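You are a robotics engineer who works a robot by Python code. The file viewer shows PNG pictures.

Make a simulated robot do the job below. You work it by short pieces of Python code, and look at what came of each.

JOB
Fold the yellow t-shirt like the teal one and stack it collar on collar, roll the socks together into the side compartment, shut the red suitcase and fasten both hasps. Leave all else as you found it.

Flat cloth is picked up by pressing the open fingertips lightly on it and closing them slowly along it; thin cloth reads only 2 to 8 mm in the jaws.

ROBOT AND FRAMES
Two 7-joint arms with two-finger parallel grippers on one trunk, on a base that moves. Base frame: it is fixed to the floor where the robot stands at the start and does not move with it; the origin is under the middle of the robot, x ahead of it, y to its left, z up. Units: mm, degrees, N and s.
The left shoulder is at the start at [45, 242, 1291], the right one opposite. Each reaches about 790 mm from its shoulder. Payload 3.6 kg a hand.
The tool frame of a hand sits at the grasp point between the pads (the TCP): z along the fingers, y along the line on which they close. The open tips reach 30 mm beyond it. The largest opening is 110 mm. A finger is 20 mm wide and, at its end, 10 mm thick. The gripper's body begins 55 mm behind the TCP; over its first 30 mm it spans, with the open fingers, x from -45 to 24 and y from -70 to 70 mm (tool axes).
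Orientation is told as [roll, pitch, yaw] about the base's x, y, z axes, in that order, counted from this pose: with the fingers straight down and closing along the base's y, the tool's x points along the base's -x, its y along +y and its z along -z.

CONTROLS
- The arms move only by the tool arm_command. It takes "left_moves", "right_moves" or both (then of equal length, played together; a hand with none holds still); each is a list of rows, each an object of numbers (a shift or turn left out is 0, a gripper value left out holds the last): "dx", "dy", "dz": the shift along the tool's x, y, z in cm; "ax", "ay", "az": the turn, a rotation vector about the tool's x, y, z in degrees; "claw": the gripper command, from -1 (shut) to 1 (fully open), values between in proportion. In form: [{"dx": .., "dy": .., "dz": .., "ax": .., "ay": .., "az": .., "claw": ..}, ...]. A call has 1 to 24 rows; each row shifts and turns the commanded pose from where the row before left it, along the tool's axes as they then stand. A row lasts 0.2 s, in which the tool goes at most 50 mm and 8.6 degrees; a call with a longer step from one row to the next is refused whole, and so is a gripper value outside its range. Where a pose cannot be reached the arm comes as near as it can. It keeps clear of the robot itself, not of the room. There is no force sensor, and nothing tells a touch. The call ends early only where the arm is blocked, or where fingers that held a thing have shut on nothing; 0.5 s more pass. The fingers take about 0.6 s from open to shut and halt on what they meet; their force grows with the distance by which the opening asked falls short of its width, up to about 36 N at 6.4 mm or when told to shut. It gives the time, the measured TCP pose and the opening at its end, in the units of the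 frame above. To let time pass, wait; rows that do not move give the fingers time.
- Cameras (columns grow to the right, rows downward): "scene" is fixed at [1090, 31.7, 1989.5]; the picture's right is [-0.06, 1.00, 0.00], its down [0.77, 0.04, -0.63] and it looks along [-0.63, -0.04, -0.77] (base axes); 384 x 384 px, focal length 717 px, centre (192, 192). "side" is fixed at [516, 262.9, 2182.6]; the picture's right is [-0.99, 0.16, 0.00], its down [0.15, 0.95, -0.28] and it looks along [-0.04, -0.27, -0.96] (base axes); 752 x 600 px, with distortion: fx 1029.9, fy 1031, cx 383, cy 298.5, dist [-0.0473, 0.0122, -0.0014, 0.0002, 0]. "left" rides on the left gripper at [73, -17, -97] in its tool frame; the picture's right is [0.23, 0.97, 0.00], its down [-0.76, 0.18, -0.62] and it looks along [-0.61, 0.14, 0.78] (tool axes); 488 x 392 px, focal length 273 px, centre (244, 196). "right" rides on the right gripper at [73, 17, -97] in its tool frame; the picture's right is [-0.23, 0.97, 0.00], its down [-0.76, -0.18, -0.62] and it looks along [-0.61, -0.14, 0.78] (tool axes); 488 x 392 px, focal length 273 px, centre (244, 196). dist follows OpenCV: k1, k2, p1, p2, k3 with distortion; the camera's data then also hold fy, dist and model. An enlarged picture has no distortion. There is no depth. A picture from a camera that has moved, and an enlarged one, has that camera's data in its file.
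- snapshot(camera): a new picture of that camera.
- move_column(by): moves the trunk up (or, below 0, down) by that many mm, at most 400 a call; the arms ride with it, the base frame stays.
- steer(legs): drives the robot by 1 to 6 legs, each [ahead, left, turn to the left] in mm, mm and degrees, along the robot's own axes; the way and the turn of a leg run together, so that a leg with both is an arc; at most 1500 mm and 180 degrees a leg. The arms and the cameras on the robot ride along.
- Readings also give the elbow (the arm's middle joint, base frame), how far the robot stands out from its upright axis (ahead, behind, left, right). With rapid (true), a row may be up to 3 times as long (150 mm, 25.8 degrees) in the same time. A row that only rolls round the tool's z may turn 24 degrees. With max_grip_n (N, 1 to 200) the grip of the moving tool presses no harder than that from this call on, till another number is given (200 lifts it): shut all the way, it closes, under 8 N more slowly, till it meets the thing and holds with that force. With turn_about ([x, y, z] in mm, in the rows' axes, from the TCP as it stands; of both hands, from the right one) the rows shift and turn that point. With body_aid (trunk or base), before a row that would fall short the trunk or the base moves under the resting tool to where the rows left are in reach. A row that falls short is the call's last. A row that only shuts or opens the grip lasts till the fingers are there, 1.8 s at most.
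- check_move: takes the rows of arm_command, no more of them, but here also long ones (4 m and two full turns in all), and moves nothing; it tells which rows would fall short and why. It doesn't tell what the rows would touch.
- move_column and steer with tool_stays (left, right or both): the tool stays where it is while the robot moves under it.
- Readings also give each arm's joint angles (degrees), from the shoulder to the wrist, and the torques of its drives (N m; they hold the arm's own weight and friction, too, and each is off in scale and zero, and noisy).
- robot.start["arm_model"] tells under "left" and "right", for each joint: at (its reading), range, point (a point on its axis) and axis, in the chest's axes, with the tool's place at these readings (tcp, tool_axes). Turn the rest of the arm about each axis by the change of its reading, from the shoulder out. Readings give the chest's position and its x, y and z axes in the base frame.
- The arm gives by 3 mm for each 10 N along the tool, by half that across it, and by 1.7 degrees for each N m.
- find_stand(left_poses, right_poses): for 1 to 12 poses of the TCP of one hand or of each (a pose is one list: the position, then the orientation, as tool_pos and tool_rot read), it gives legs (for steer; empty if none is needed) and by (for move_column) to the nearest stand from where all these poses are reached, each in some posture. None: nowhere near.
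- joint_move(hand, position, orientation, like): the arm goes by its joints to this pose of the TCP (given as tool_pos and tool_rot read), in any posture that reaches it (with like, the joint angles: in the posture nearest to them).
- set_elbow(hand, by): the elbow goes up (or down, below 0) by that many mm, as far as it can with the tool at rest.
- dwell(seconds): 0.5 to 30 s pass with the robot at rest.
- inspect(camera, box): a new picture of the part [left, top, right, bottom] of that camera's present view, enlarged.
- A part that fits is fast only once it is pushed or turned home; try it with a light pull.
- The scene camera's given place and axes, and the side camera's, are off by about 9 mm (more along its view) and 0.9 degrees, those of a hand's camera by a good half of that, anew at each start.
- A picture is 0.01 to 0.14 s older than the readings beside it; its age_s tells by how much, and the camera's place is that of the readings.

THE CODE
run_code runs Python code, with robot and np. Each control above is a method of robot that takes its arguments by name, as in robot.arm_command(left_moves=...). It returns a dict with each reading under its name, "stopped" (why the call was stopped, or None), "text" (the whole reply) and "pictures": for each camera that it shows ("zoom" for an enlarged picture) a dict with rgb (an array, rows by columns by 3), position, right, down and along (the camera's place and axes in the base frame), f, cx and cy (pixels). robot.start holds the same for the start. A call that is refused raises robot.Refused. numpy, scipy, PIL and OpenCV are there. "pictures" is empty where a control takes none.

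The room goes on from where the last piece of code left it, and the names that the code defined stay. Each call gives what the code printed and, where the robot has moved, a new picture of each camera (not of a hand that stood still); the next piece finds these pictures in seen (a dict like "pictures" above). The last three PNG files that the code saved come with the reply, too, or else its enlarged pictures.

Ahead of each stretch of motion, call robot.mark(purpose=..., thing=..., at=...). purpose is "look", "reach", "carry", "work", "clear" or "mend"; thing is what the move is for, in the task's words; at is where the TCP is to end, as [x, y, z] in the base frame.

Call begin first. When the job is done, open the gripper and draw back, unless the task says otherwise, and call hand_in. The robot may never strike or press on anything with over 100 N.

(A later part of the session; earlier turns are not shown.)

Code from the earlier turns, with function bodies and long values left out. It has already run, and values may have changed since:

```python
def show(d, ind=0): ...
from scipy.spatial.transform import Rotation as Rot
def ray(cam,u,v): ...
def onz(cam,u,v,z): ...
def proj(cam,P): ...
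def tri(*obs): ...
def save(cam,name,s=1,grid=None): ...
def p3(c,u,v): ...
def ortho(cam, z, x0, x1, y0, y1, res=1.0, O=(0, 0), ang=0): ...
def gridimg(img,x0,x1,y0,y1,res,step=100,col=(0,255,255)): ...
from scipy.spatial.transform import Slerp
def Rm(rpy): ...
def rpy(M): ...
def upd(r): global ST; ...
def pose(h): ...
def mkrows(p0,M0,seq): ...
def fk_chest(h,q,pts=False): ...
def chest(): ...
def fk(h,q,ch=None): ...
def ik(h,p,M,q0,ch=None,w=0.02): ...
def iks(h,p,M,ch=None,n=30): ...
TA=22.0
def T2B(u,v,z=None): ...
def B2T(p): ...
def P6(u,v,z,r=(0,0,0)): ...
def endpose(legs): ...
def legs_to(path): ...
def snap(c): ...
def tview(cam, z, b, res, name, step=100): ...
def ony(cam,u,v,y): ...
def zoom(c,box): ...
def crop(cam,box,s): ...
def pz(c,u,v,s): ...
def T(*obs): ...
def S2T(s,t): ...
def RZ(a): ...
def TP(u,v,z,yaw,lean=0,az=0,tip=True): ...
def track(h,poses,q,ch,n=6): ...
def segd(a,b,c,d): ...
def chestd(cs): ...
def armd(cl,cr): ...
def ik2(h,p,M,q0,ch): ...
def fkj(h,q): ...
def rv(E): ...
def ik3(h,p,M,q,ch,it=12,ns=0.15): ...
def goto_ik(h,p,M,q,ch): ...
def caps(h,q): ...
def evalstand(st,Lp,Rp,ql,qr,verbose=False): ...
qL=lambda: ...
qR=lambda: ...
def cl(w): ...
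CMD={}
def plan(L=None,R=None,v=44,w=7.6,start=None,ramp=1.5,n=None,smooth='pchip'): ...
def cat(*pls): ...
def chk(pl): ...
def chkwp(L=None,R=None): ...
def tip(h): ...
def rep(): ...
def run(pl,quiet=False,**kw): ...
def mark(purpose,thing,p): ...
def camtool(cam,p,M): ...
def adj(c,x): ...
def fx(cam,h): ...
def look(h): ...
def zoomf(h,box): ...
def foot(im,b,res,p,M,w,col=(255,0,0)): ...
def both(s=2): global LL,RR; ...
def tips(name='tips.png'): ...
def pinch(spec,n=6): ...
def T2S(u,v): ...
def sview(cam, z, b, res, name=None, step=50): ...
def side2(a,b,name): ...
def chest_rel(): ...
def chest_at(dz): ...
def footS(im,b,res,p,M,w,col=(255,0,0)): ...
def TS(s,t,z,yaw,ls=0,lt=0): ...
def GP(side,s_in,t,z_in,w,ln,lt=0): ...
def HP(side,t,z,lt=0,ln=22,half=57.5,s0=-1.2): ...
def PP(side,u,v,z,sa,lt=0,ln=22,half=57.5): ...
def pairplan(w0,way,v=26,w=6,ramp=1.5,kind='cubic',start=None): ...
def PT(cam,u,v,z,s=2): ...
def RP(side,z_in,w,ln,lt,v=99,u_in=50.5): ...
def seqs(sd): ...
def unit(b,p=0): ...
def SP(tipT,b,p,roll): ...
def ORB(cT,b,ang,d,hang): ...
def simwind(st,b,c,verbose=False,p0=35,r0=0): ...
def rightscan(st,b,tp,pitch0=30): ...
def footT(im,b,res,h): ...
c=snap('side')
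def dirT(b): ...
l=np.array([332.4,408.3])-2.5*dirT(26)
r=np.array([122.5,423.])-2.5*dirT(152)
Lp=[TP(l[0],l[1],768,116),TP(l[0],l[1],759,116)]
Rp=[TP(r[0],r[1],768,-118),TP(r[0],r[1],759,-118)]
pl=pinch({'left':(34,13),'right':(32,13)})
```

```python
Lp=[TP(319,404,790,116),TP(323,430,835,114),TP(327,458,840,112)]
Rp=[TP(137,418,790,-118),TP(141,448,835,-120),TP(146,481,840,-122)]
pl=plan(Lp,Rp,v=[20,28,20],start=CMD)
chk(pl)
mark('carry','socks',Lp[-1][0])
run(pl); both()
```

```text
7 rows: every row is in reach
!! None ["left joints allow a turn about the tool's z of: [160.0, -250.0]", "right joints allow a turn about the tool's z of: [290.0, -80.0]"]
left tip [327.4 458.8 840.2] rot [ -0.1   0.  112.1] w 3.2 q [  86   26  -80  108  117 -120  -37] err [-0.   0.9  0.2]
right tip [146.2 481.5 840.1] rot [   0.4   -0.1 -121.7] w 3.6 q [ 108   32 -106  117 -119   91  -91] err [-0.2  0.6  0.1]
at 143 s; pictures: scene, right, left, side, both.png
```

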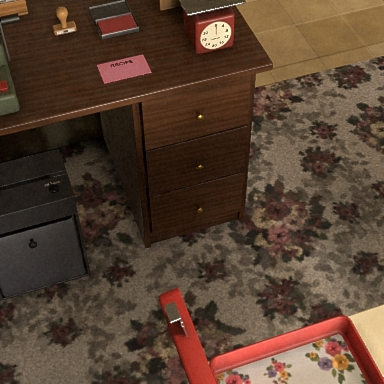

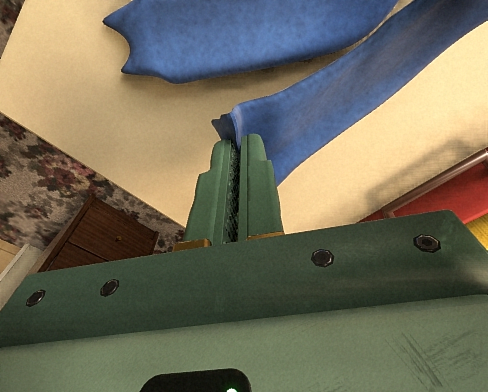

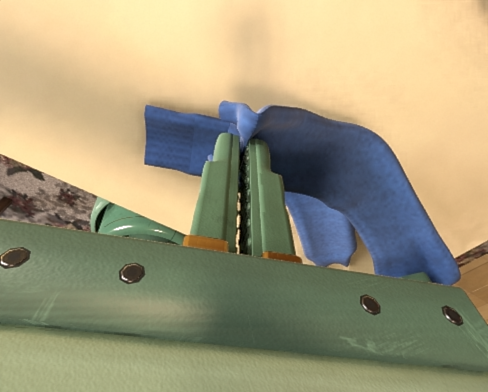

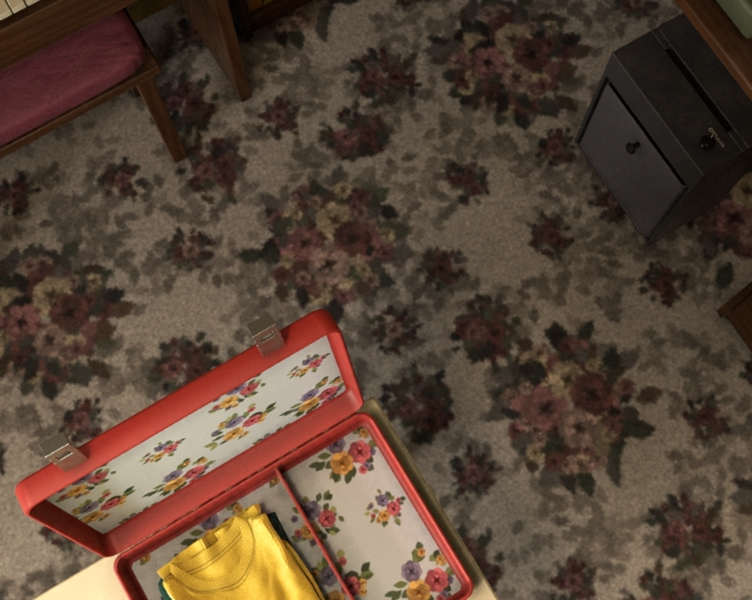

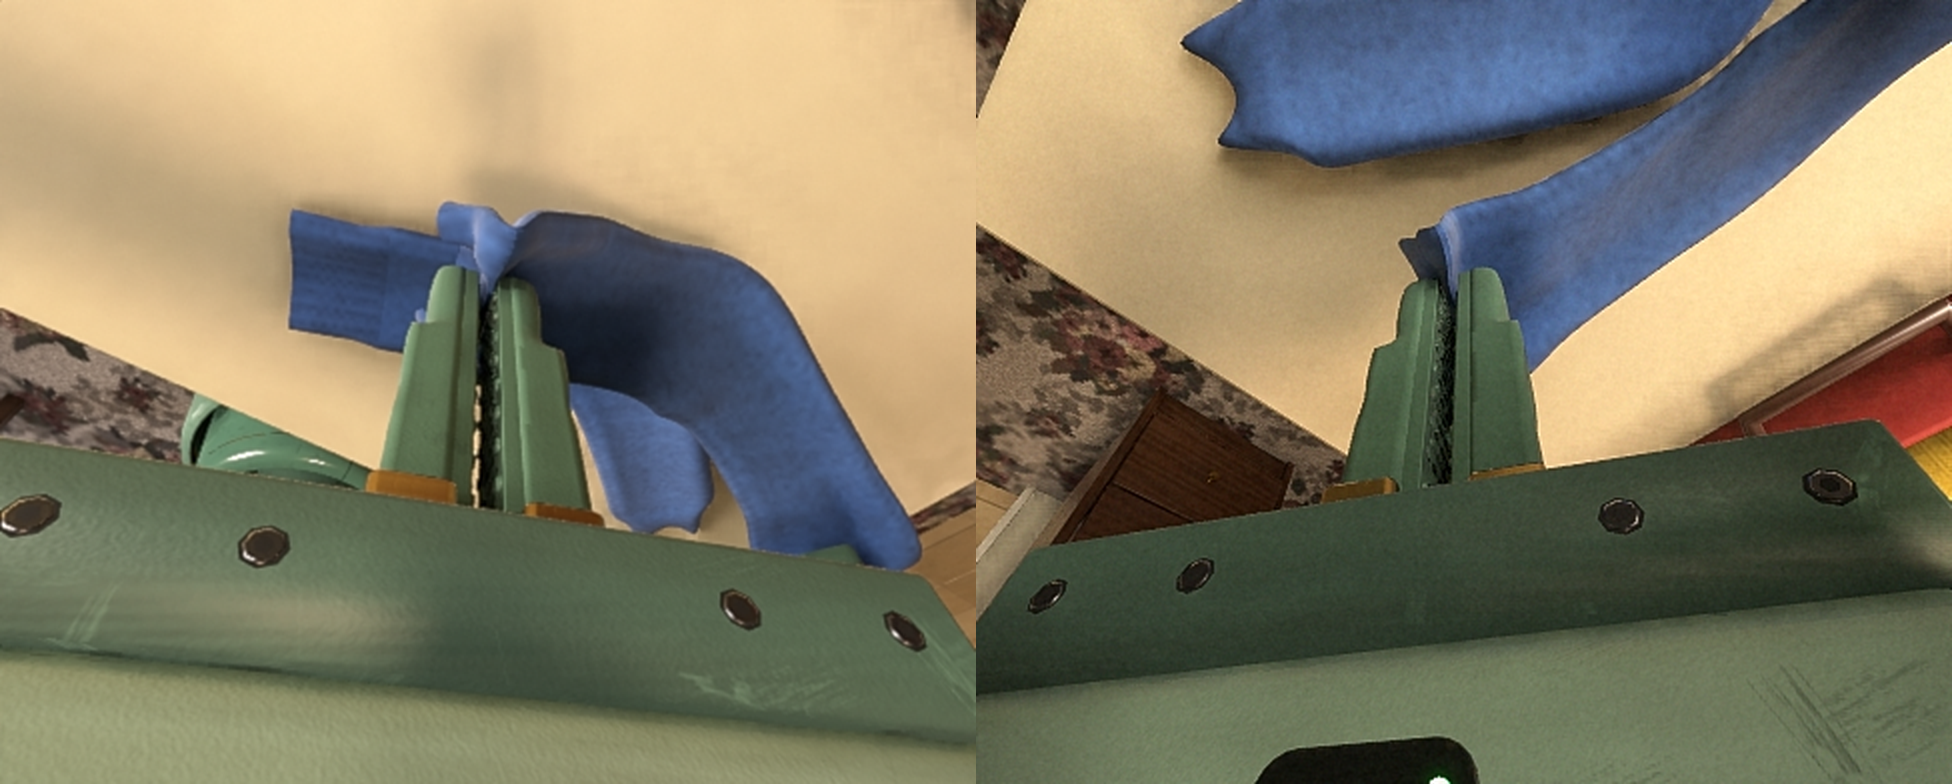

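```python
gl=np.array([327.4,458.8,840.2]); gr=np.array([146.2,481.5,840.1])
for nm,(x,y) in {'outer':(760,275),'inner':(692,420)}.items():
    print(nm)
    for z in (770,780,790,800,810,820,830):
        p=np.array(PT(LL,x,y,z,2)); print(z,np.round(p),round(np.linalg.norm(p-gl)),round(np.linalg.norm(p-gr)))
```

```text
outer
770 [224. 419. 770.] 131 122
780 [232. 418. 780.] 120 122
790 [239. 417. 790.] 110 124
800 [246. 416. 800.] 100 126
810 [254. 415. 810.] 91 130
820 [261. 414. 820.] 82 135
830 [268. 413. 830.] 75 140
inner
770 [189. 486. 770.] 158 82
780 [198. 482. 780.] 145 79
790 [207. 477. 790.] 132 79
800 [216. 473. 800.] 119 81
810 [225. 468. 810.] 107 86
820 [235. 464. 820.] 95 92
830 [244. 460. 830.] 84 100
at 143 s; pictures: none, as the robot has not moved
```

```python
Lp=[TP(331,488,828,111),TP(333,503,802,110.3),TP(334,513,775,110),TP(334.5,515,765,110)]
Rp=[TP(151,512,828,-123),TP(152.5,527,802,-123.7),TP(153.3,537.5,775,-124),TP(153.3,539.5,765,-124)]
pl=plan(Lp,Rp,v=[20,14,12,8],start=CMD)
chk(pl)
mark('carry','socks',Lp[-1][0])
run(pl); both()
```

```text
10 rows: every row is in reach
!! None ["left joints allow a turn about the tool's z of: [140.0, -210.0]", "right joints allow a turn about the tool's z of: [270.0, -120.0]"]
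left tip [334.5 515.  766. ] rot [  0.    0.2 110.1] w 3.2 q [  74   28  -83  117  103 -116  -36] err [-0.1  0.1  1. ]
right tip [153.9 540.  765. ] rot [   0.3   -0.1 -123.7] w 3.6 q [  98   30 -112  124 -132   86  -74] err [0.3 0.8 0. ]
at 146 s; pictures: scene, right, left, side, both.png
```

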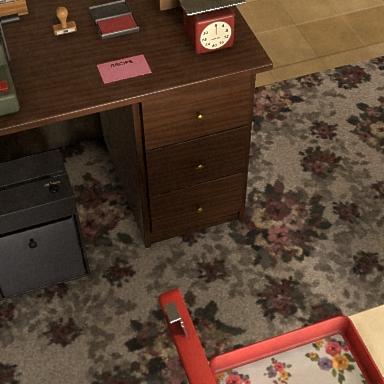

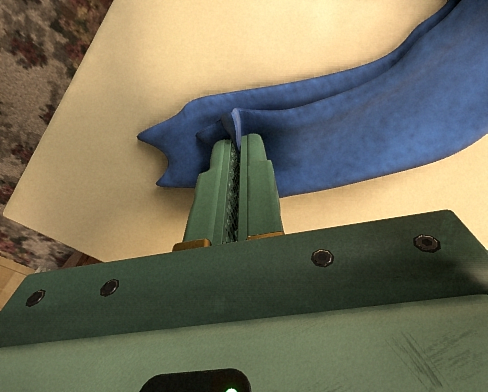

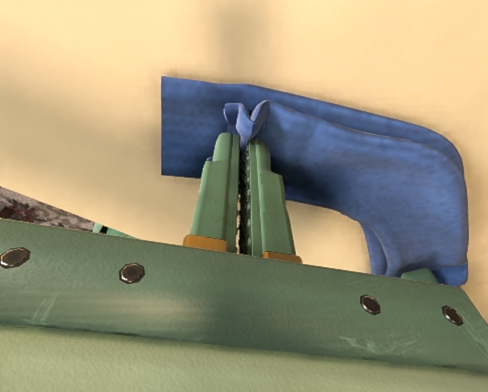

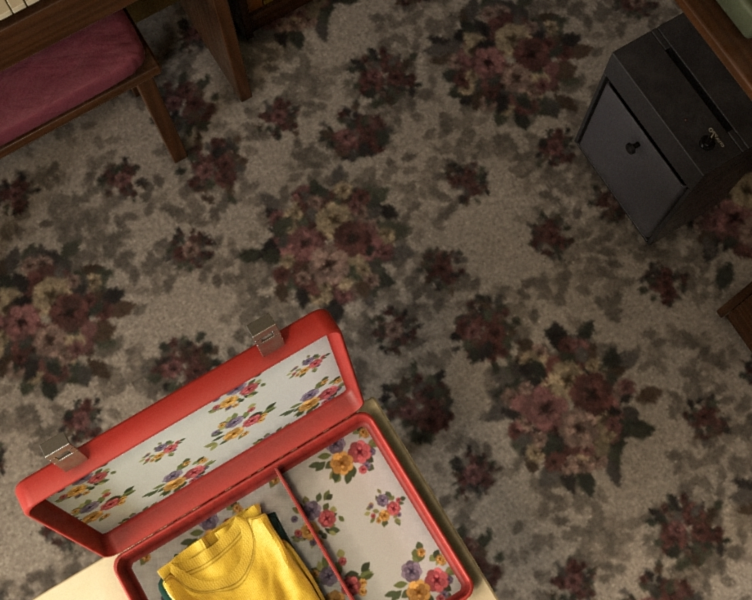

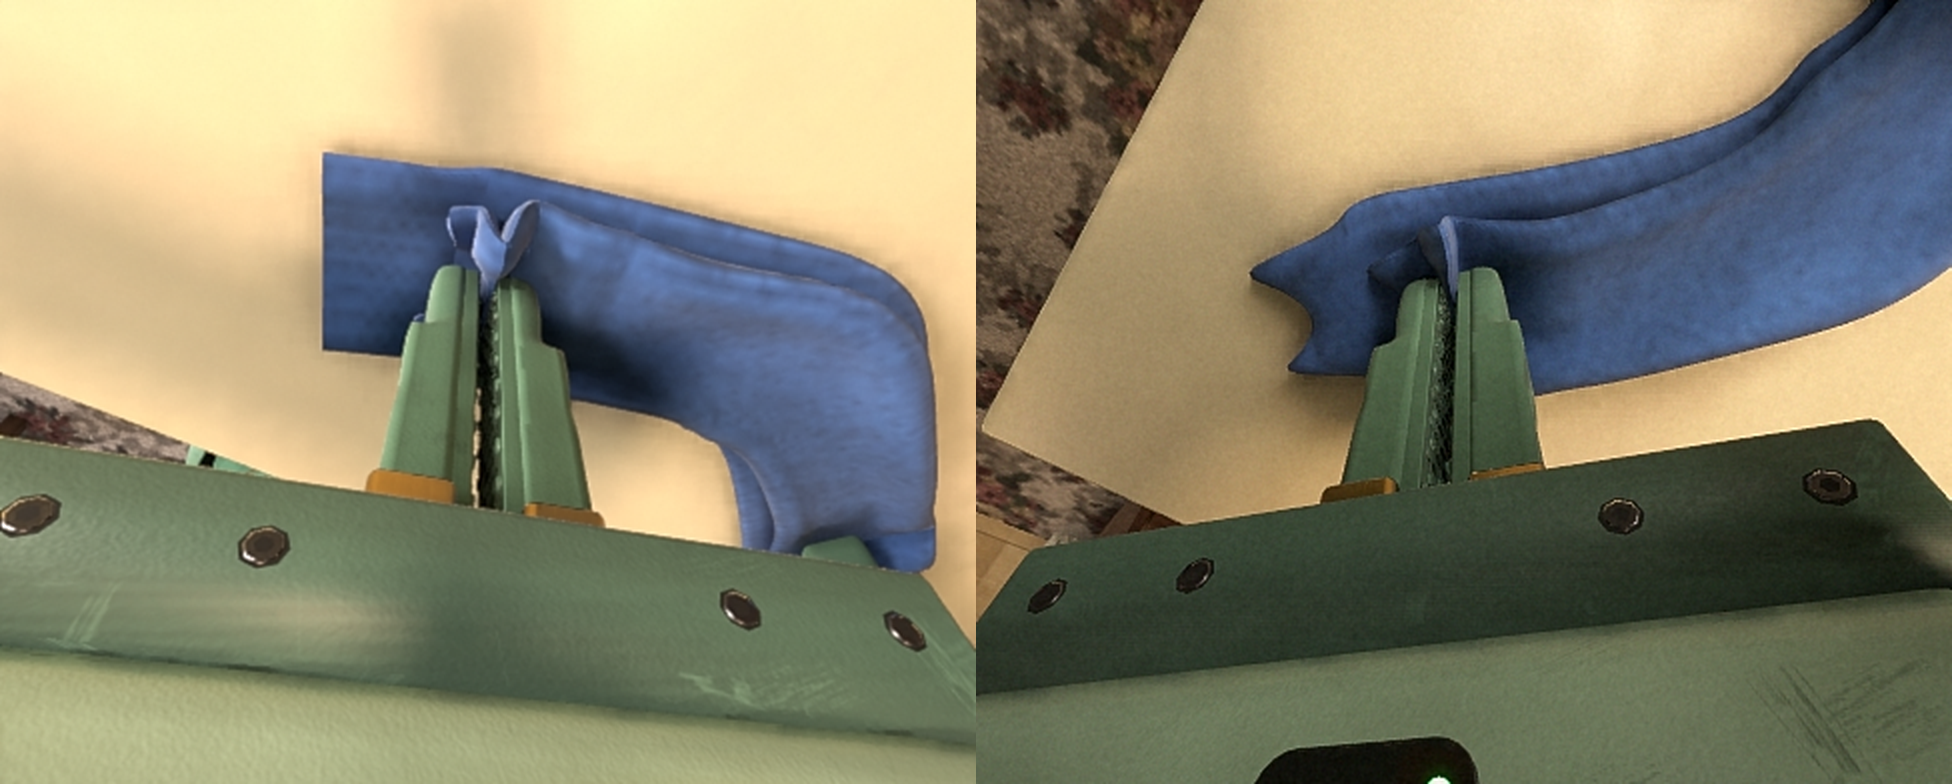

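```python
l0=np.array([334.5,515.]); r0=np.array([153.3,539.5])
l1=l0+11*dirT(20); l2=l0+22*dirT(20); r1=r0+9*dirT(146); r2=r0+18*dirT(146)
Lp=[TP(*l1,763.5,110,lean=1.5,az=20)+(24,),TP(*l2,763,110,lean=3.5,az=20)+(48,),TP(*l2,763,110,lean=3.5,az=20)+(48,)]
Rp=[TP(*r1,763.5,-124)+(20,),TP(*r2,763.5,-124)+(40,),TP(*r2,800,-124)+(40,)]
# finger heights with that lean
p,M=Lp[1][:2]
for s in (-1,1): print(s,np.round(B2T(p+30*M[:,2]+s*24*M[:,1]),1))
pl=plan(Lp,Rp,v=[4,4,20],start=CMD,ramp=0.8)
chk(pl)
```

```text
-1 [377.7 530.7 761.5]
1 [332.7 514.3 764.5]
9 rows: every row is in reach
at 146 s; pictures: scene, side
```

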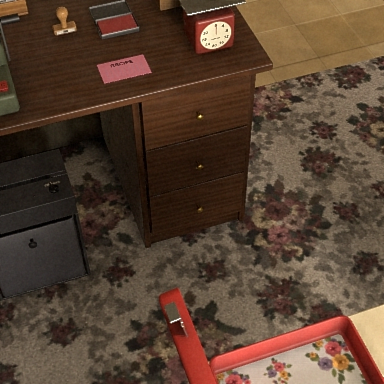

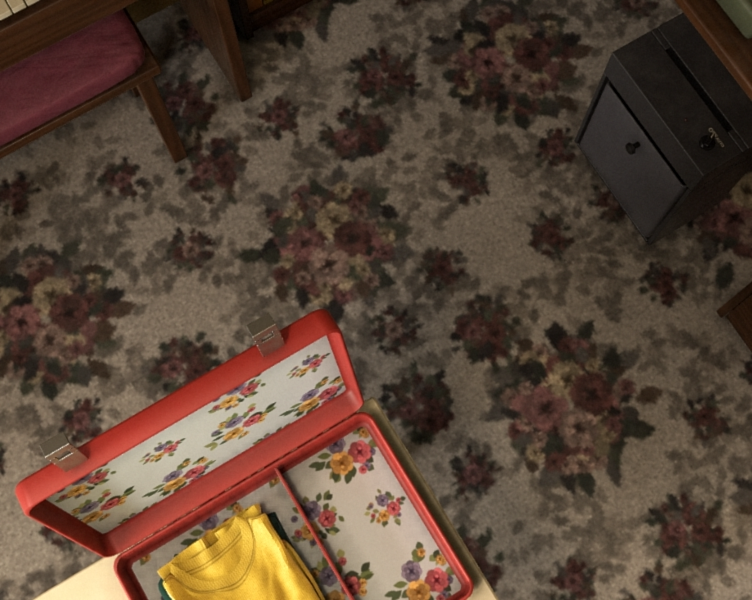

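```python
mark('clear','socks',Rp[-1][0])
run(pl); both()
```

```text
!! None ["left joints allow a turn about the tool's z of: [130.0, -210.0]", "right joints allow a turn about the tool's z of: [280.0, -110.0]"]
left tip [354.8 522.7 763.2] rot [  3.4   0.  110.1] w 48.3 q [  71   35  -81  122   98 -112  -40] err [-0.4  0.   0.2]
right tip [138.6 549.6 799.5] rot [   0.2   -0.  -123.8] w 40.3 q [ 103   34 -110  129 -129   89  -75] err [ 0.1  0.1 -0.5]
at 148 s; pictures: scene, right, left, side, both.png
```

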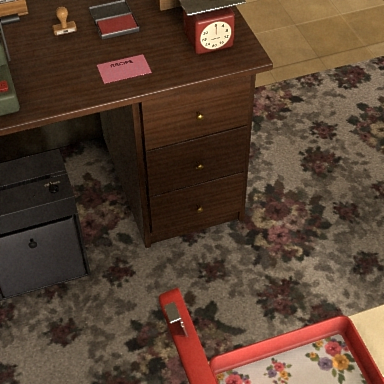

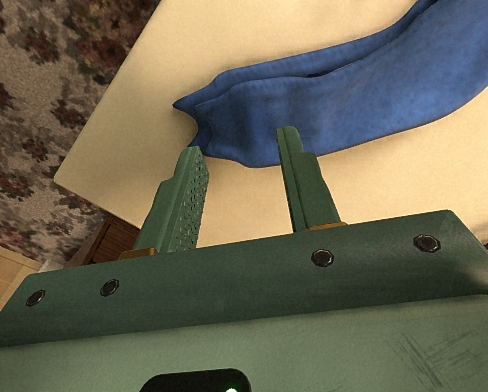

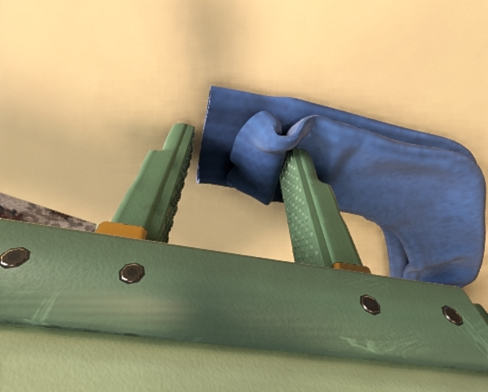

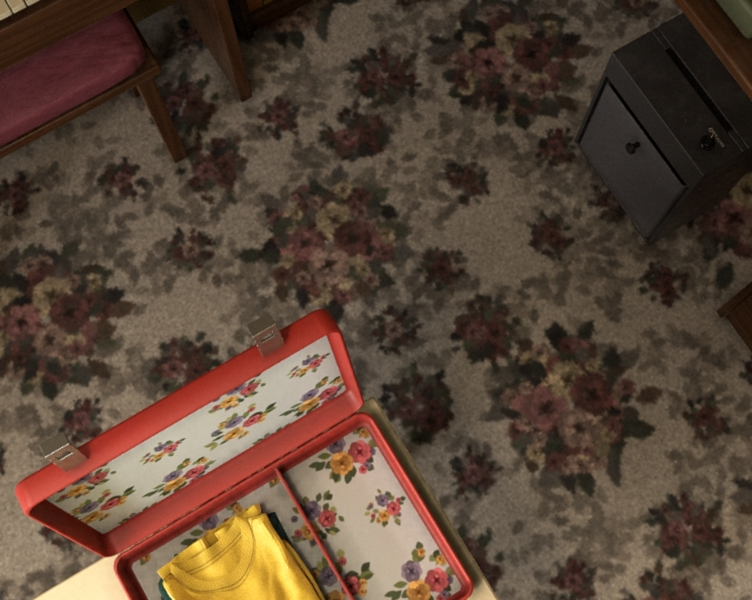

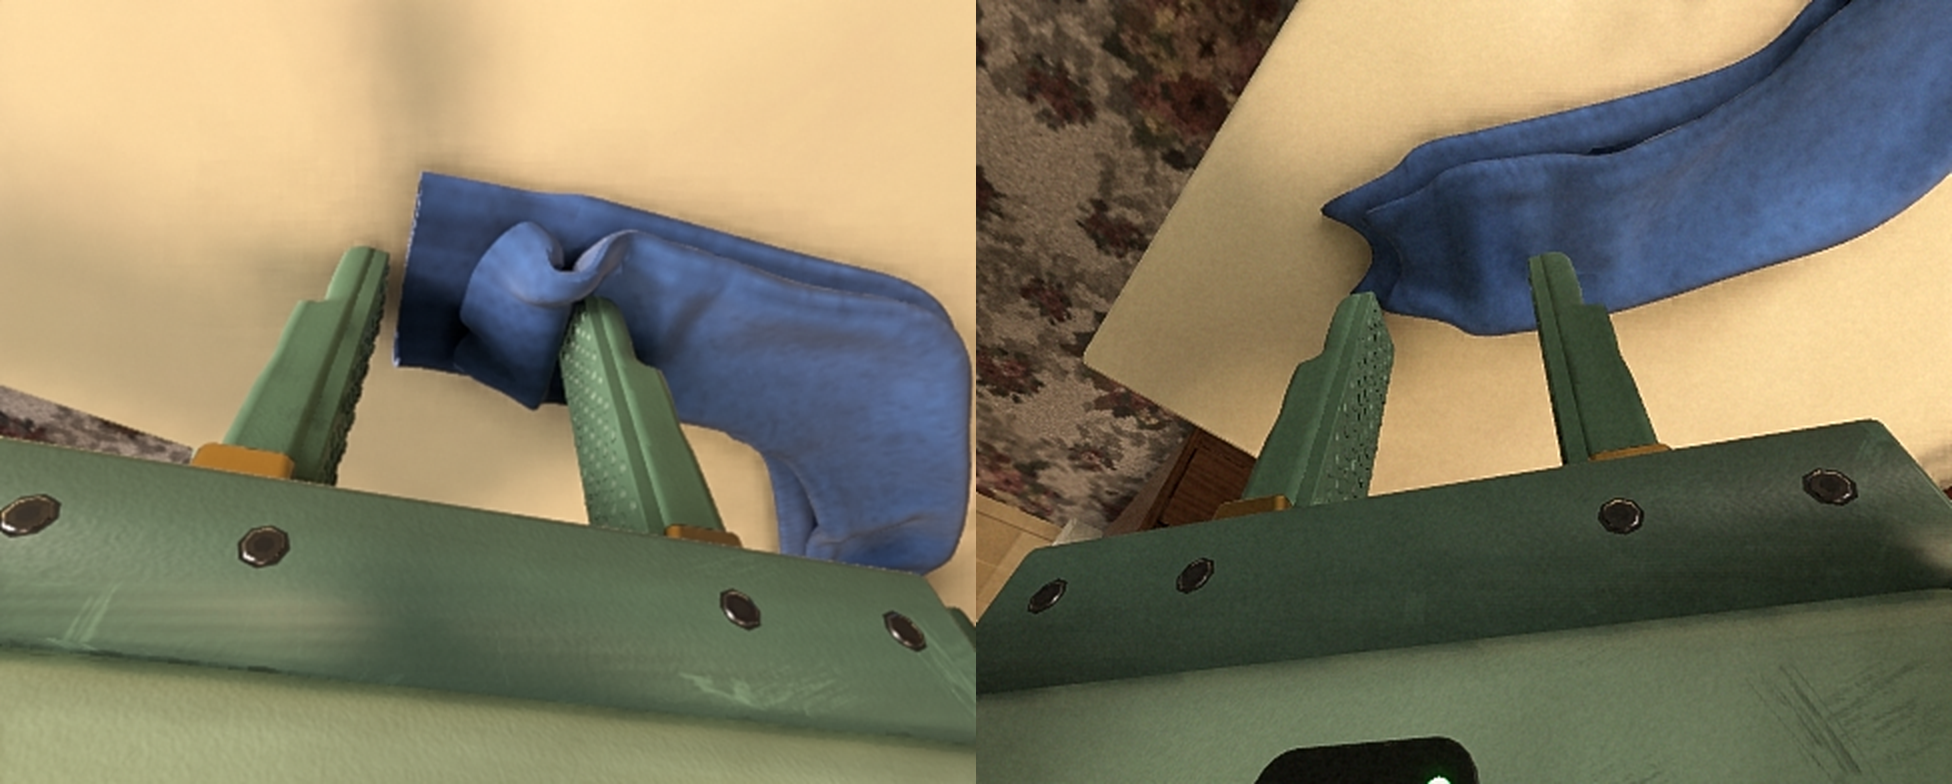

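```python
z=zoomf('left',(180,70,350,220)); save(z,'z.png',1.5)
print(z['rgb'].shape)
```

```text
(392, 488, 3)
at 148 s; pictures: z.png
```

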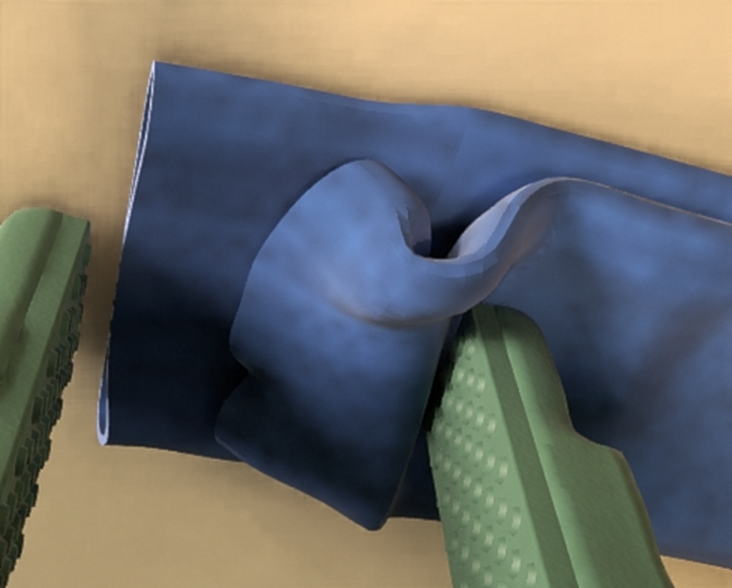

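```python
inner=l2-24*dirT(20)
def LP(w,lean,zin):
    c=inner+(w/2)*dirT(20)
    return TP(c[0],c[1],zin-(w/2)*np.sin(np.radians(lean)),110,lean=lean,az=20)+(w,)
Lp=[LP(48,4.5,760.3)]
pl=plan(Lp,None,v=3,start=CMD,ramp=0.5); print(pl['n'])
mark('reach','socks',LP(4,7,759.5)[0])
run(pl)
```

```text
3
!! None ["left joints allow a turn about the tool's z of: [130.0, -210.0]"]
left tip [355.2 522.8 760.9] rot [  4.3   0.1 110.2] w 48.3 q [  70   36  -80  122   97 -111  -41] err [-0.2  0.2  2.5]
right tip [139.2 550.4 800.4] rot [   0.2   -0.  -123.8] w 40.3 q [ 103   34 -110  130 -129   89  -75] err [0.4 1.1 0.4]
at 149 s; pictures: scene, side
```

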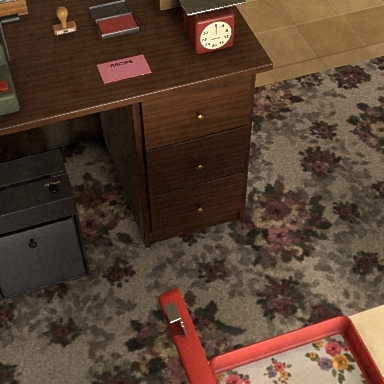

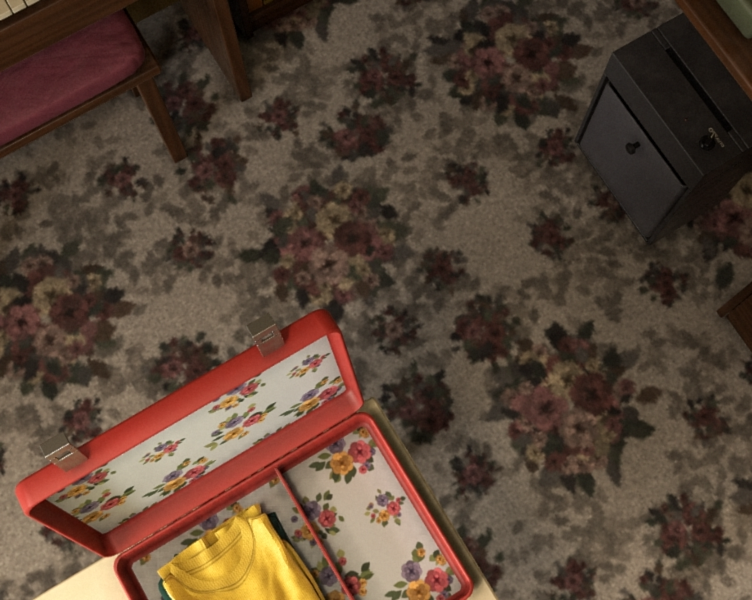

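```python
seq=[]
for k,w in enumerate(np.linspace(48,7,8)[1:]):
    t=(k+1)/7
    p,M,_=LP(w,4.5+2.5*t,760.3-0.8*t); seq.append((p,M,float(cl(w)) if k<6 else -1.))
rows=mkrows(*CMD['left'],seq)+[dict(dx=0.,claw=-1.)]
pl=dict(rows={'left':rows},end={'left':seq[-1][:2]},claw={'left':-1.},n=len(rows))
run(pl); both(); z=zoomf('left',(160,70,330,220)); save(z,'z.png',1.5)
```

```text
!! None ["left joints allow a turn about the tool's z of: [130.0, -210.0]"]
left tip [336.3 516.4 760.8] rot [  7.3   0.  110.2] w 6.5 q [  68   33  -78  121   95 -110  -42] err [0.1 1.  1.8]
right tip [139.3 550.4 800.3] rot [   0.2   -0.  -123.8] w 40.3 q [ 103   34 -110  130 -129   89  -75] err [0.5 1.1 0.3]
at 151 s; pictures: scene, left, side, both.png, z.png
```

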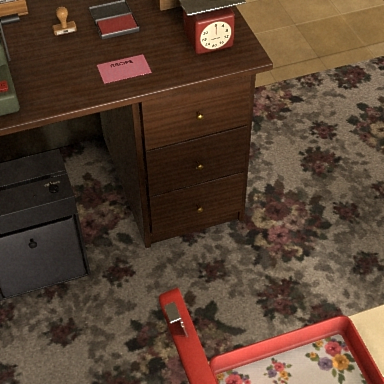

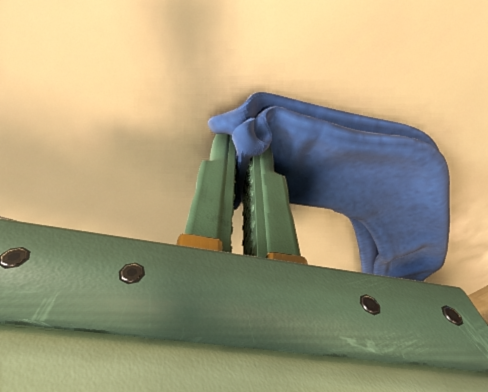

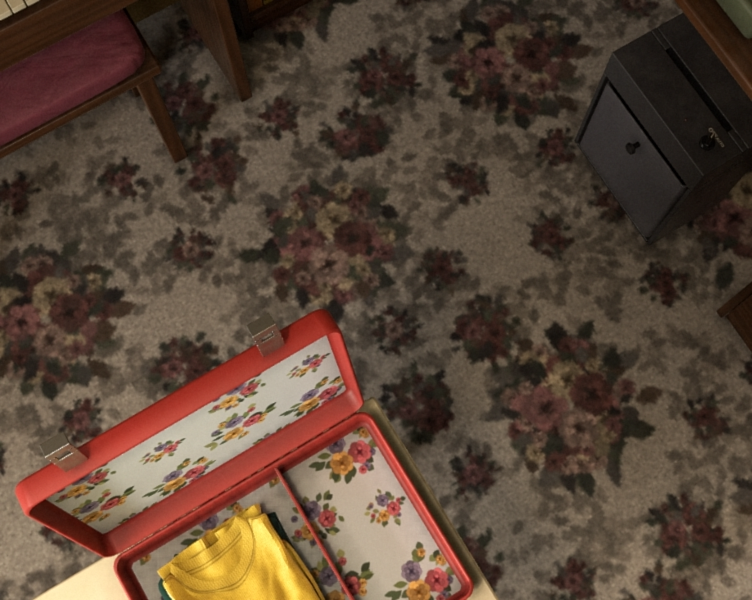

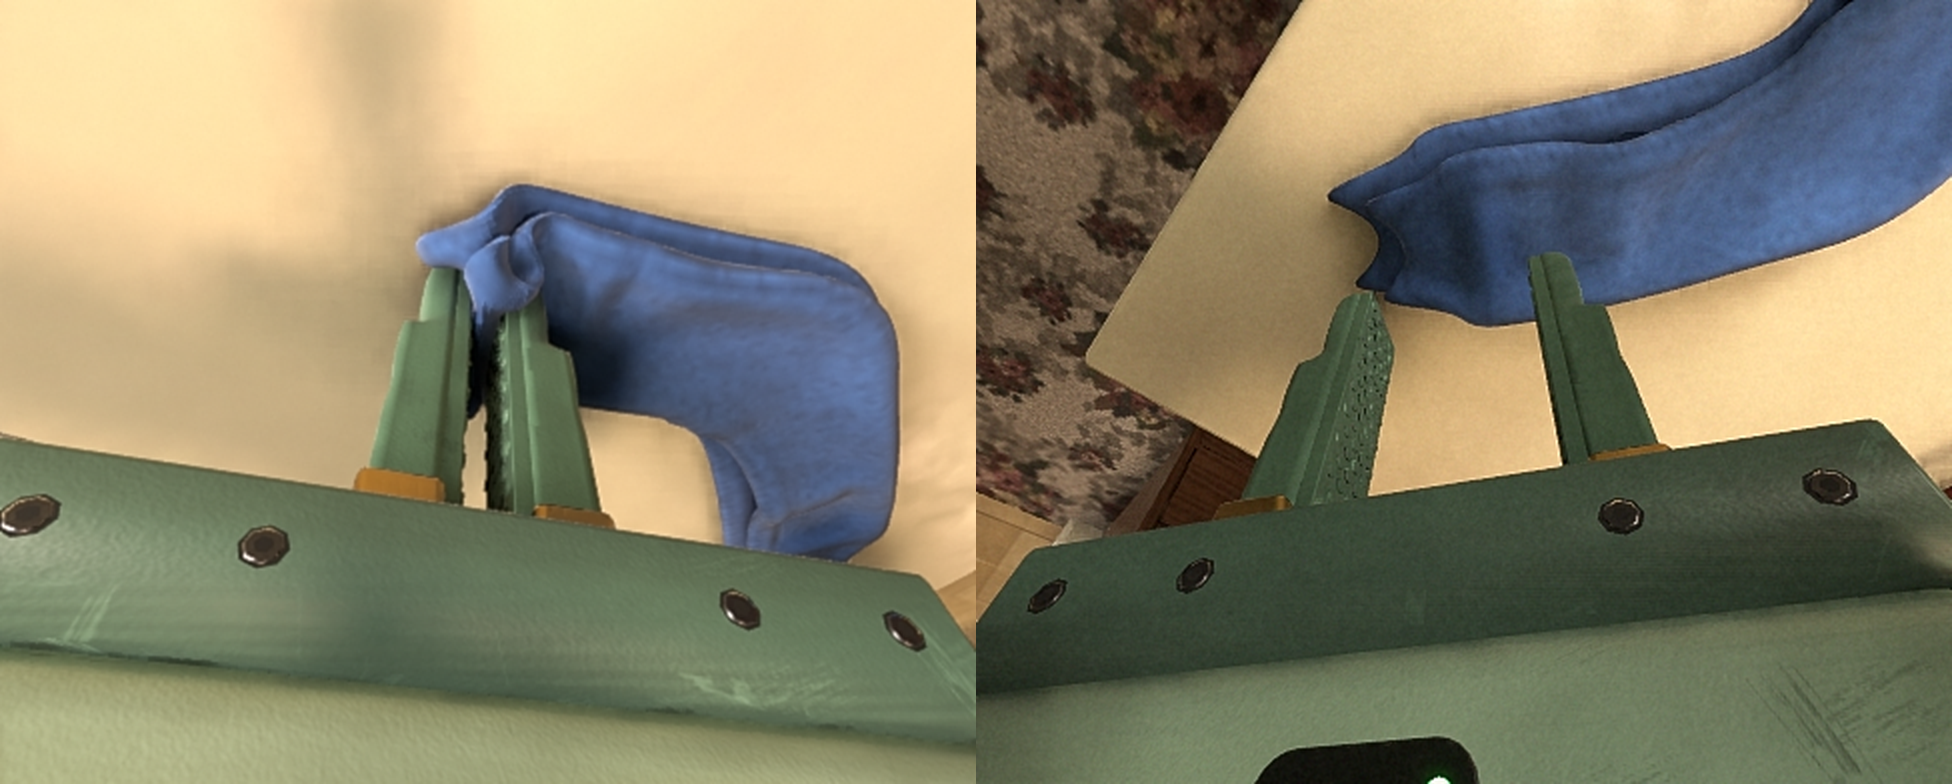

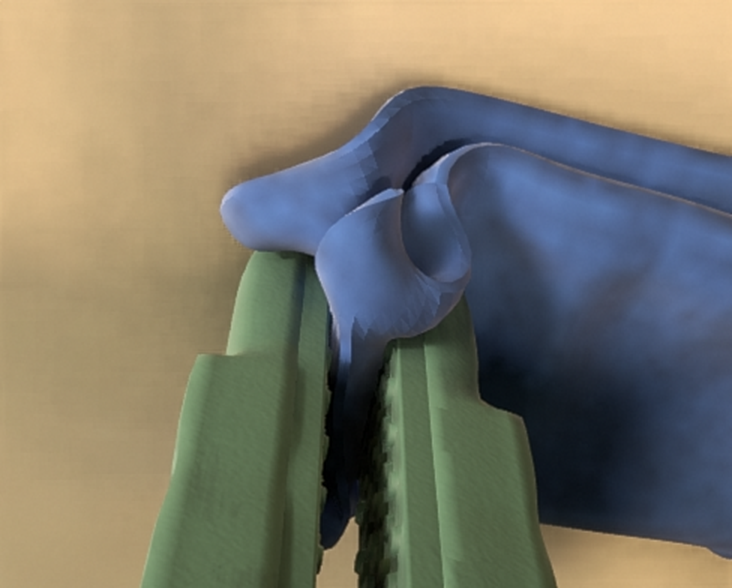

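```python
def rolltest(tipT,b,pitch,roll0,amt=560,step=40):
    p,M=SP(tipT,b,pitch,roll0)
    p0,M0=pose('right')
    mid=(p0+p)/2+np.array([0,0,30]); Mm=Slerp([0,1],Rot.from_matrix([M0,M]))(0.5).as_matrix()
    rows=mkrows(p0,M0,[(mid,Mm,None),(p,M,None)])
    a0=np.degrees(Rot.from_matrix(M0.T@M).magnitude())
    n=int(min(amt,715-a0)//step)
    rows+=[dict(az=float(step)) for _ in range(n)]
    t=robot.check_move(right_moves=rows)['text']
    print(tipT,b,pitch,roll0,'turn',round(a0),'rows',len(rows),'::',t[:420])
for b in (0,-15,-30):
    for pitch in (0,20):
        rolltest((270,450,930),b,pitch,0)
```

```text
(270, 450, 930) 0 0 0 turn 141 rows 16 :: right hand would fall short: row 11, 12, 13, 14, 15 (row 11: joint 3, 7 at its end (1 is at the shoulder); short by 1.0 mm and 38.0 degrees; another posture of the arm reaches the last pose; with body_aid the robot looks for a place from which the rows are in reach)
(270, 450, 930) 0 20 0 turn 134 rows 16 :: right hand would fall short: row 11, 12, 13, 14, 15 (row 11: joint 3, 7 at its end (1 is at the shoulder); short by 3.0 mm and 41.0 degrees; another posture of the arm reaches the last pose; with body_aid the robot looks for a place from which the rows are in reach)
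(270, 450, 930) -15 0 0 turn 131 rows 16 :: right hand would fall short: row 1, 2, 3, 4, 11, 12, 13, 14, 15, 16 (row 1: joint 4, 5 at its end (1 is at the shoulder); short by 26.0 mm and 17.0 degrees; another posture of the arm reaches the last pose; with body_aid the robot looks for a place from which the rows are in reach)
(270, 450, 930) -15 20 0 turn 123 rows 16 :: right hand would fall short: row 13, 14, 15, 16 (row 13: joint 5, 7 at its end (1 is at the shoulder); short by 1.0 mm and 6.0 degrees; another posture of the arm reaches the last pose; with body_aid the robot looks for a place from which the rows are in reach)
(270, 450, 930) -30 0 0 turn 122 rows 16 :: right hand would fall short: row 1, 2, 3, 4, 5, 13, 14, 15, 16 (row 1: joint 4, 5 at its end (1 is at the shoulder); short by 29.0 mm and 17.0 degrees; another posture of the arm reaches the last pose; with body_aid the robot looks for a place from which the rows are in reach)
(270, 450, 930) -30 20 0 turn 112 rows 16 :: right hand would fall short: row 2, 3, 4, 13, 14, 15, 16 (row 2: joint 4, 5 at its end (1 is at the shoulder); short by 63.0 mm and 49.0 degrees; another posture of the arm reaches the last pose; with body_aid the robot looks for a place from which the rows are in reach)
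at 151 s; pictures: scene, side
```

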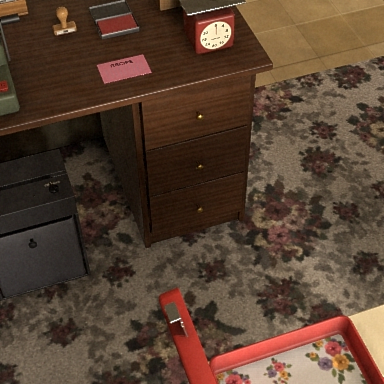

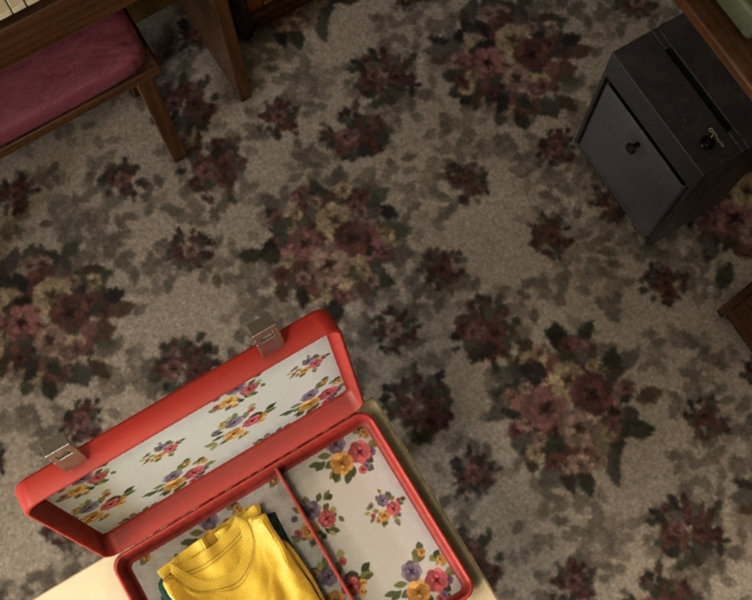

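```python
import re,time
def short_rows(t):
    m=re.search(r'fall short: row ([\d, ]+)',t)
    return [int(x) for x in m.group(1).replace(' ','').strip(',').split(',')] if m else []
def rolltest(tipT,b,pitch,roll0,step=27,via=None,verbose=False):
    p,M=SP(tipT,b,pitch,roll0)
    p0,M0=pose('right')
    if via is None:
        mid=(p0+p)/2+np.array([0,0,10]); Mm=Slerp([0,1],Rot.from_matrix([M0,M]))(0.5).as_matrix(); via=[(mid,Mm)]
    seq=[(a[0],a[1],None) for a in via]+[(p,M,None)]
    rows=mkrows(p0,M0,seq); k=len(rows)
    a0=sum(np.linalg.norm([r['ax'],r['ay'],r['az']]) for r in rows)
    n=min(int((718-a0)//step),24-k)
    rows+=[dict(az=float(step)) for _ in range(n)]
    t=robot.check_move(right_moves=rows)['text']; s=short_rows(t)
    early=[x for x in s if x<=k+3]; late=[x for x in s if x>k+5]
    rng=(late[0]-k-1)*step if late else n*step
    if verbose: print(t)
    return ('*' if early else ' ')+str(rng)+('+' if not late else ' ')
t0=time.time()
for tipT in ((270,450,930),):
    print(tipT)
    for pitch in (0,10,20,30,40):
        print(pitch,[ (b,rolltest(tipT,b,pitch,0)) for b in (5,-5,-15,-25,-35)])
print(time.time()-t0)
```

```text
(270, 450, 930)
0 [(5, ' 297 '), (-5, '*324 '), (-15, '*351 '), (-25, '*405 '), (-35, '*405 ')]
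10 [(5, ' 297 '), (-5, ' 324 '), (-15, '*567+'), (-25, '*405 '), (-35, '*405 ')]
20 [(5, ' 297 '), (-5, ' 324 '), (-15, ' 432 '), (-25, '*405 '), (-35, '*135 ')]
30 [(5, ' 297 '), (-5, ' 297 '), (-15, ' 405 '), (-25, ' 378 '), (-35, '*351 ')]
40 [(5, ' 270 '), (-5, ' 297 '), (-15, ' 405 '), (-25, ' 378 '), (-35, ' 351 ')]
13.037055253982544
at 151 s; pictures: scene, side
```

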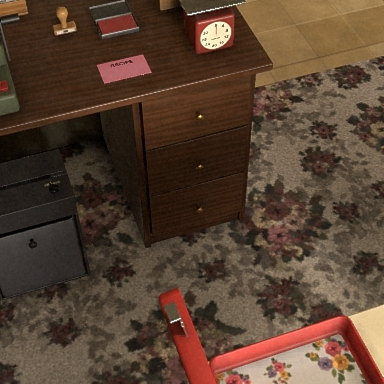

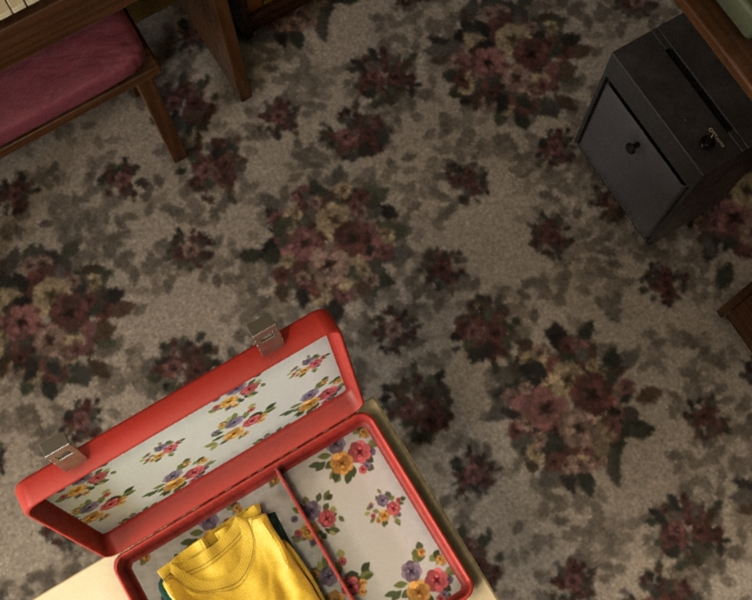

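```python
from scipy.optimize import least_squares
ch=chest(); print(B2T(ch[0]))
def fkW(h,q):
    a,A,P,_=fkj(h,np.array(q,float)); p=ch[0]+ch[1]@a; M=ch[1]@A
    return p,M,(ch[1]@P.T).T+ch[0]
def bp(z):
    zt=RZ(-TA)@z; return np.degrees(np.arctan2(zt[1],zt[0])),np.degrees(-np.arcsin(zt[2]))
# wrist bend as function of j6
for j6 in (-10,0,10,30,60):
    q=np.array([103,34,-110,110,-129,j6,-75.]); p,M,P=fkW('right',q); q2=q.copy(); q2[4]+=1; M2=fkW('right',q2)[1]
    a5=Rot.from_matrix(M2@M.T).as_rotvec(); a5/=np.linalg.norm(a5); print(j6,np.degrees(np.arccos(a5@M[:,2])))
for tipT in ((270,450,930),(270,450,890),(240,430,900),(300,450,900)):
    print(tipT)
    for j3 in (-130,-120,-110,-100,-90,-80,-70):
        def f(x):
            p,M,P=fkW('right',[x[0],x[1],j3,x[2],0,0,0]); return p+30*M[:,2]-T2B(*tipT)
        s=least_squares(f,[70,30,100]); q=[s.x[0],s.x[1],j3,s.x[2],0,0,0]; p,M,P=fkW('right',q)
        b_,p_=bp(M[:,2]); M0=SP(tipT,b_,p_,0)[1]; ro=Rot.from_matrix(M0.T@M).as_rotvec(degrees=True)[2]
        print('  ',np.round(q[:4]),'b %.0f pitch %.0f'%(b_,p_),'roll at j5+j7=0: %.0f'%ro,'elbow',B2T(P[3]).round())
p,M,P=fkW('right',qR()); print('now elbow',B2T(P[3]).round(),'shoulder',B2T(P[1]).round())
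```

```text
[ 253.8  838.3 1115.6]
-10 8.675108450924476
0 0.3921841687013252
10 8.655410729531186
30 25.89488115458038
60 51.30276333145265
(270, 450, 930)
   [ 125.   35. -130.  121.] b -11 pitch 32 roll at j5+j7=0: -93 elbow [-149.  564. 1196.]
   [ 112.   42. -120.  121.] b -12 pitch 24 roll at j5+j7=0: -84 elbow [-178.  571. 1138.]
   [ 100.   46. -110.  121.] b -13 pitch 18 roll at j5+j7=0: -77 elbow [-194.  584. 1091.]
   [  88.   48. -100.  121.] b -14 pitch 13 roll at j5+j7=0: -71 elbow [-202.  599. 1049.]
   [ 76.  49. -90. 121.] b -16 pitch 8 roll at j5+j7=0: -65 elbow [-204.  615. 1012.]
   [ 65.  48. -80. 121.] b -19 pitch 3 roll at j5+j7=0: -59 elbow [-202.  635.  975.]
   [ 53.  46. -70. 121.] b -22 pitch -1 roll at j5+j7=0: -53 elbow [-194.  659.  939.]
(270, 450, 890)
   [ 119.   34. -130.  118.] b -10 pitch 33 roll at j5+j7=0: -88 elbow [-143.  553. 1170.]
   [ 106.   41. -120.  118.] b -11 pitch 26 roll at j5+j7=0: -79 elbow [-172.  565. 1114.]
   [  95.   45. -110.  118.] b -13 pitch 20 roll at j5+j7=0: -72 elbow [-188.  582. 1068.]
   [  83.   47. -100.  118.] b -15 pitch 15 roll at j5+j7=0: -66 elbow [-196.  600. 1029.]
   [ 72.  48. -90. 118.] b -17 pitch 10 roll at j5+j7=0: -61 elbow [-198.  620.  992.]
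   [ 60.  47. -80. 118.] b -20 pitch 6 roll at j5+j7=0: -55 elbow [-196.  643.  958.]
   [ 49.  45. -70. 118.] b -23 pitch 2 roll at j5+j7=0: -48 elbow [-188.  669.  923.]
(240, 430, 900)
   [ 119.   40. -130.  119.] b -15 pitch 32 roll at j5+j7=0: -88 elbow [-170.  570. 1166.]
   [ 108.   46. -120.  119.] b -16 pitch 25 roll at j5+j7=0: -80 elbow [-194.  583. 1117.]
   [  96.   49. -110.  119.] b -17 pitch 19 roll at j5+j7=0: -74 elbow [-207.  597. 1077.]
   [  85.   51. -100.  119.] b -19 pitch 15 roll at j5+j7=0: -68 elbow [-213.  613. 1042.]
   [ 74.  52. -90. 119.] b -21 pitch 11 roll at j5+j7=0: -63 elbow [-215.  629. 1009.]
   [ 63.  51. -80. 119.] b -23 pitch 7 roll at j5+j7=0: -58 elbow [-213.  648.  977.]
   [ 52.  49. -70. 119.] b -26 pitch 3 roll at j5+j7=0: -53 elbow [-207.  669.  945.]
(300, 450, 900)
   [ 122.   27. -130.  116.] b -8 pitch 35 roll at j5+j7=0: -94 elbow [-109.  541. 1189.]
   [ 109.   35. -120.  116.] b -9 pitch 26 roll at j5+j7=0: -83 elbow [-145.  548. 1126.]
   [  96.   39. -110.  116.] b -10 pitch 19 roll at j5+j7=0: -75 elbow [-165.  563. 1074.]
   [  85.   42. -100.  116.] b -12 pitch 13 roll at j5+j7=0: -68 elbow [-174.  581. 1029.]
   [ 73.  43. -90. 116.] b -15 pitch 8 roll at j5+j7=0: -61 elbow [-177.  602.  988.]
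   [ 61.  42. -80. 116.] b -18 pitch 4 roll at j5+j7=0: -55 elbow [-174.  627.  949.]
   [ 49.  39. -70. 116.] b -22 pitch -1 roll at j5+j7=0: -47 elbow [-165.  657.  910.]
now elbow [-139.  544. 1103.] shoulder [  12.  819. 1112.]
at 151 s; pictures: none, as the robot has not moved
```

```python
st=(256,917,-89.6,-180)
for lean in (0,25,45):
    print('lean',lean)
    Lp=[TP(320,510,800,115),TP(290,490,900,135,lean=lean/2,az=76),TP(290,460,1000,155,lean=lean,az=76),TP(305,440,1100,166,lean=lean,az=76),TP(285,445,1020,166,lean=lean,az=76),TP(262,452,950,166,lean=lean,az=76),TP(266,480,925,166,lean=45,az=76)]
    Rp=[TP(130,545,840,-110),SP((140,520,870),-14,65,55),SP((160,490,900),-12,40,15),SP((195,468,925),-12,25,0),SP((265,450,900),-12,22,0),SP((265,450,900),-13,18,60),SP((265,450,900),-14,14,120)]
    print(evalstand(st,Lp,Rp,qL(),qR(),True))
    chkwp(Lp,Rp)
```

```text
lean 0
[  80.   25.  -82.  116.  111. -119.  -27.] 0.0 [ 111.   37. -109.  131. -121.   90.  -92.] 0.0 chest 107 arms 49
[  98.   19.  -83.  110.  128. -120.   -4.] 0.0 [ 110.   55. -107.  136. -115.   64. -137.] 0.0 chest 142 arms 93
[ 115.   18.  -84.  100.  144. -120.    9.] 0.0 [ 148.   42. -147.  134.  -87.   -8. -166.] 102.5 chest 144 arms 55
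[ 130.   17.  -88.   86.  161. -127.   13.] 0.0 [ 130.   50. -142.  127. -128.  -13. -144.] 0.0 chest 175 arms 182
[ 120.   16.  -87.   94.  147. -119.   15.] 0.0 [ 104.   45. -117.  120. -136.   -1. -147.] 0.0 chest 163 arms 92
[ 111.   13.  -89.   97.  135. -113.   16.] 0.0 [  98.   47. -113.  119. -108.   -3. -117.] 0.0 chest 169 arms 20
[ 109.   17. -101.  137.   82. -114.   56.] 0.0 [ 100.   46. -118.  119.  -93.  -13.  -67.] 0.0 chest 24 arms 11
err 0 103 margin 3 0 chest 24 arms 11
right hand would fall short: row 3, 4 (row 3: joint 7 at its end (1 is at the shoulder); short by 6.0 mm and 8.0 degrees; another posture of the arm reaches the last pose; with body_aid the robot looks for a place from which the rows are in reach)
lean 25
[  80.   25.  -82.  116.  111. -119.  -27.] 0.0 [ 111.   37. -109.  131. -121.   90.  -92.] 0.0 chest 107 arms 49
[  96.   22.  -82.  121.  115. -119.    2.] 0.0 [ 110.   55. -107.  136. -115.   64. -137.] 0.0 chest 108 arms 85
[ 110.   23.  -79.  122.  118. -118.   22.] 0.0 [ 148.   42. -147.  134.  -87.   -8. -166.] 102.5 chest 95 arms 55
[ 123.   25.  -75.  111.  133. -121.   24.] 0.0 [ 130.   50. -142.  127. -128.  -13. -144.] 0.0 chest 131 arms 182
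[ 113.   22.  -79.  117.  120. -116.   29.] 0.0 [ 104.   45. -117.  120. -136.   -1. -147.] 0.0 chest 115 arms 91
[ 105.   18.  -84.  119.  108. -114.   33.] 0.0 [  98.   47. -113.  119. -108.   -3. -117.] 0.0 chest 94 arms 19
[ 102.   18.  -96.  137.   83. -121.   55.] 0.0 [ 100.   46. -118.  119.  -93.  -13.  -67.] 0.0 chest 24 arms 11
err 0 103 margin 7 0 chest 24 arms 11
right hand would fall short: row 3, 4 (row 3: joint 7 at its end (1 is at the shoulder); short by 6.0 mm and 8.0 degrees; another posture of the arm reaches the last pose; with body_aid the robot looks for a place from which the rows are in reach)
lean 45
[  80.   25.  -82.  116.  111. -119.  -27.] 0.0 [ 111.   37. -109.  131. -121.   90.  -92.] 0.0 chest 107 arms 49
[  94.   23.  -83.  129.  105. -121.    8.] 0.0 [ 110.   55. -107.  136. -115.   64. -137.] 0.0 chest 77 arms 80
[ 105.   24.  -81.  137.   97. -124.   35.] 0.0 [ 148.   42. -147.  134.  -87.   -8. -166.] 102.5 chest 33 arms 54
[ 117.   27.  -71.  128.  112. -123.   35.] 0.0 [ 130.   50. -142.  127. -128.  -13. -144.] 0.0 chest 92 arms 180
[ 107.   24.  -79.  133.   99. -122.   41.] 0.0 [ 104.   45. -117.  120. -136.   -1. -147.] 0.0 chest 48 arms 90
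[  98.   19.  -87.  133.   86. -123.   46.] 0.0 [  98.   47. -113.  119. -108.   -3. -117.] 0.0 chest 45 arms 18
[  97.   18.  -92.  137.   84. -127.   54.] 0.0 [ 100.   46. -118.  119.  -93.  -13.  -67.] 0.0 chest 24 arms 11
err 0 103 margin 7 0 chest 24 arms 11
right hand would fall short: row 3, 4 (row 3: joint 7 at its end (1 is at the shoulder); short by 6.0 mm and 8.0 degrees; another posture of the arm reaches the last pose; with body_aid the robot looks for a place from which the rows are in reach)
at 151 s; pictures: scene, side
```

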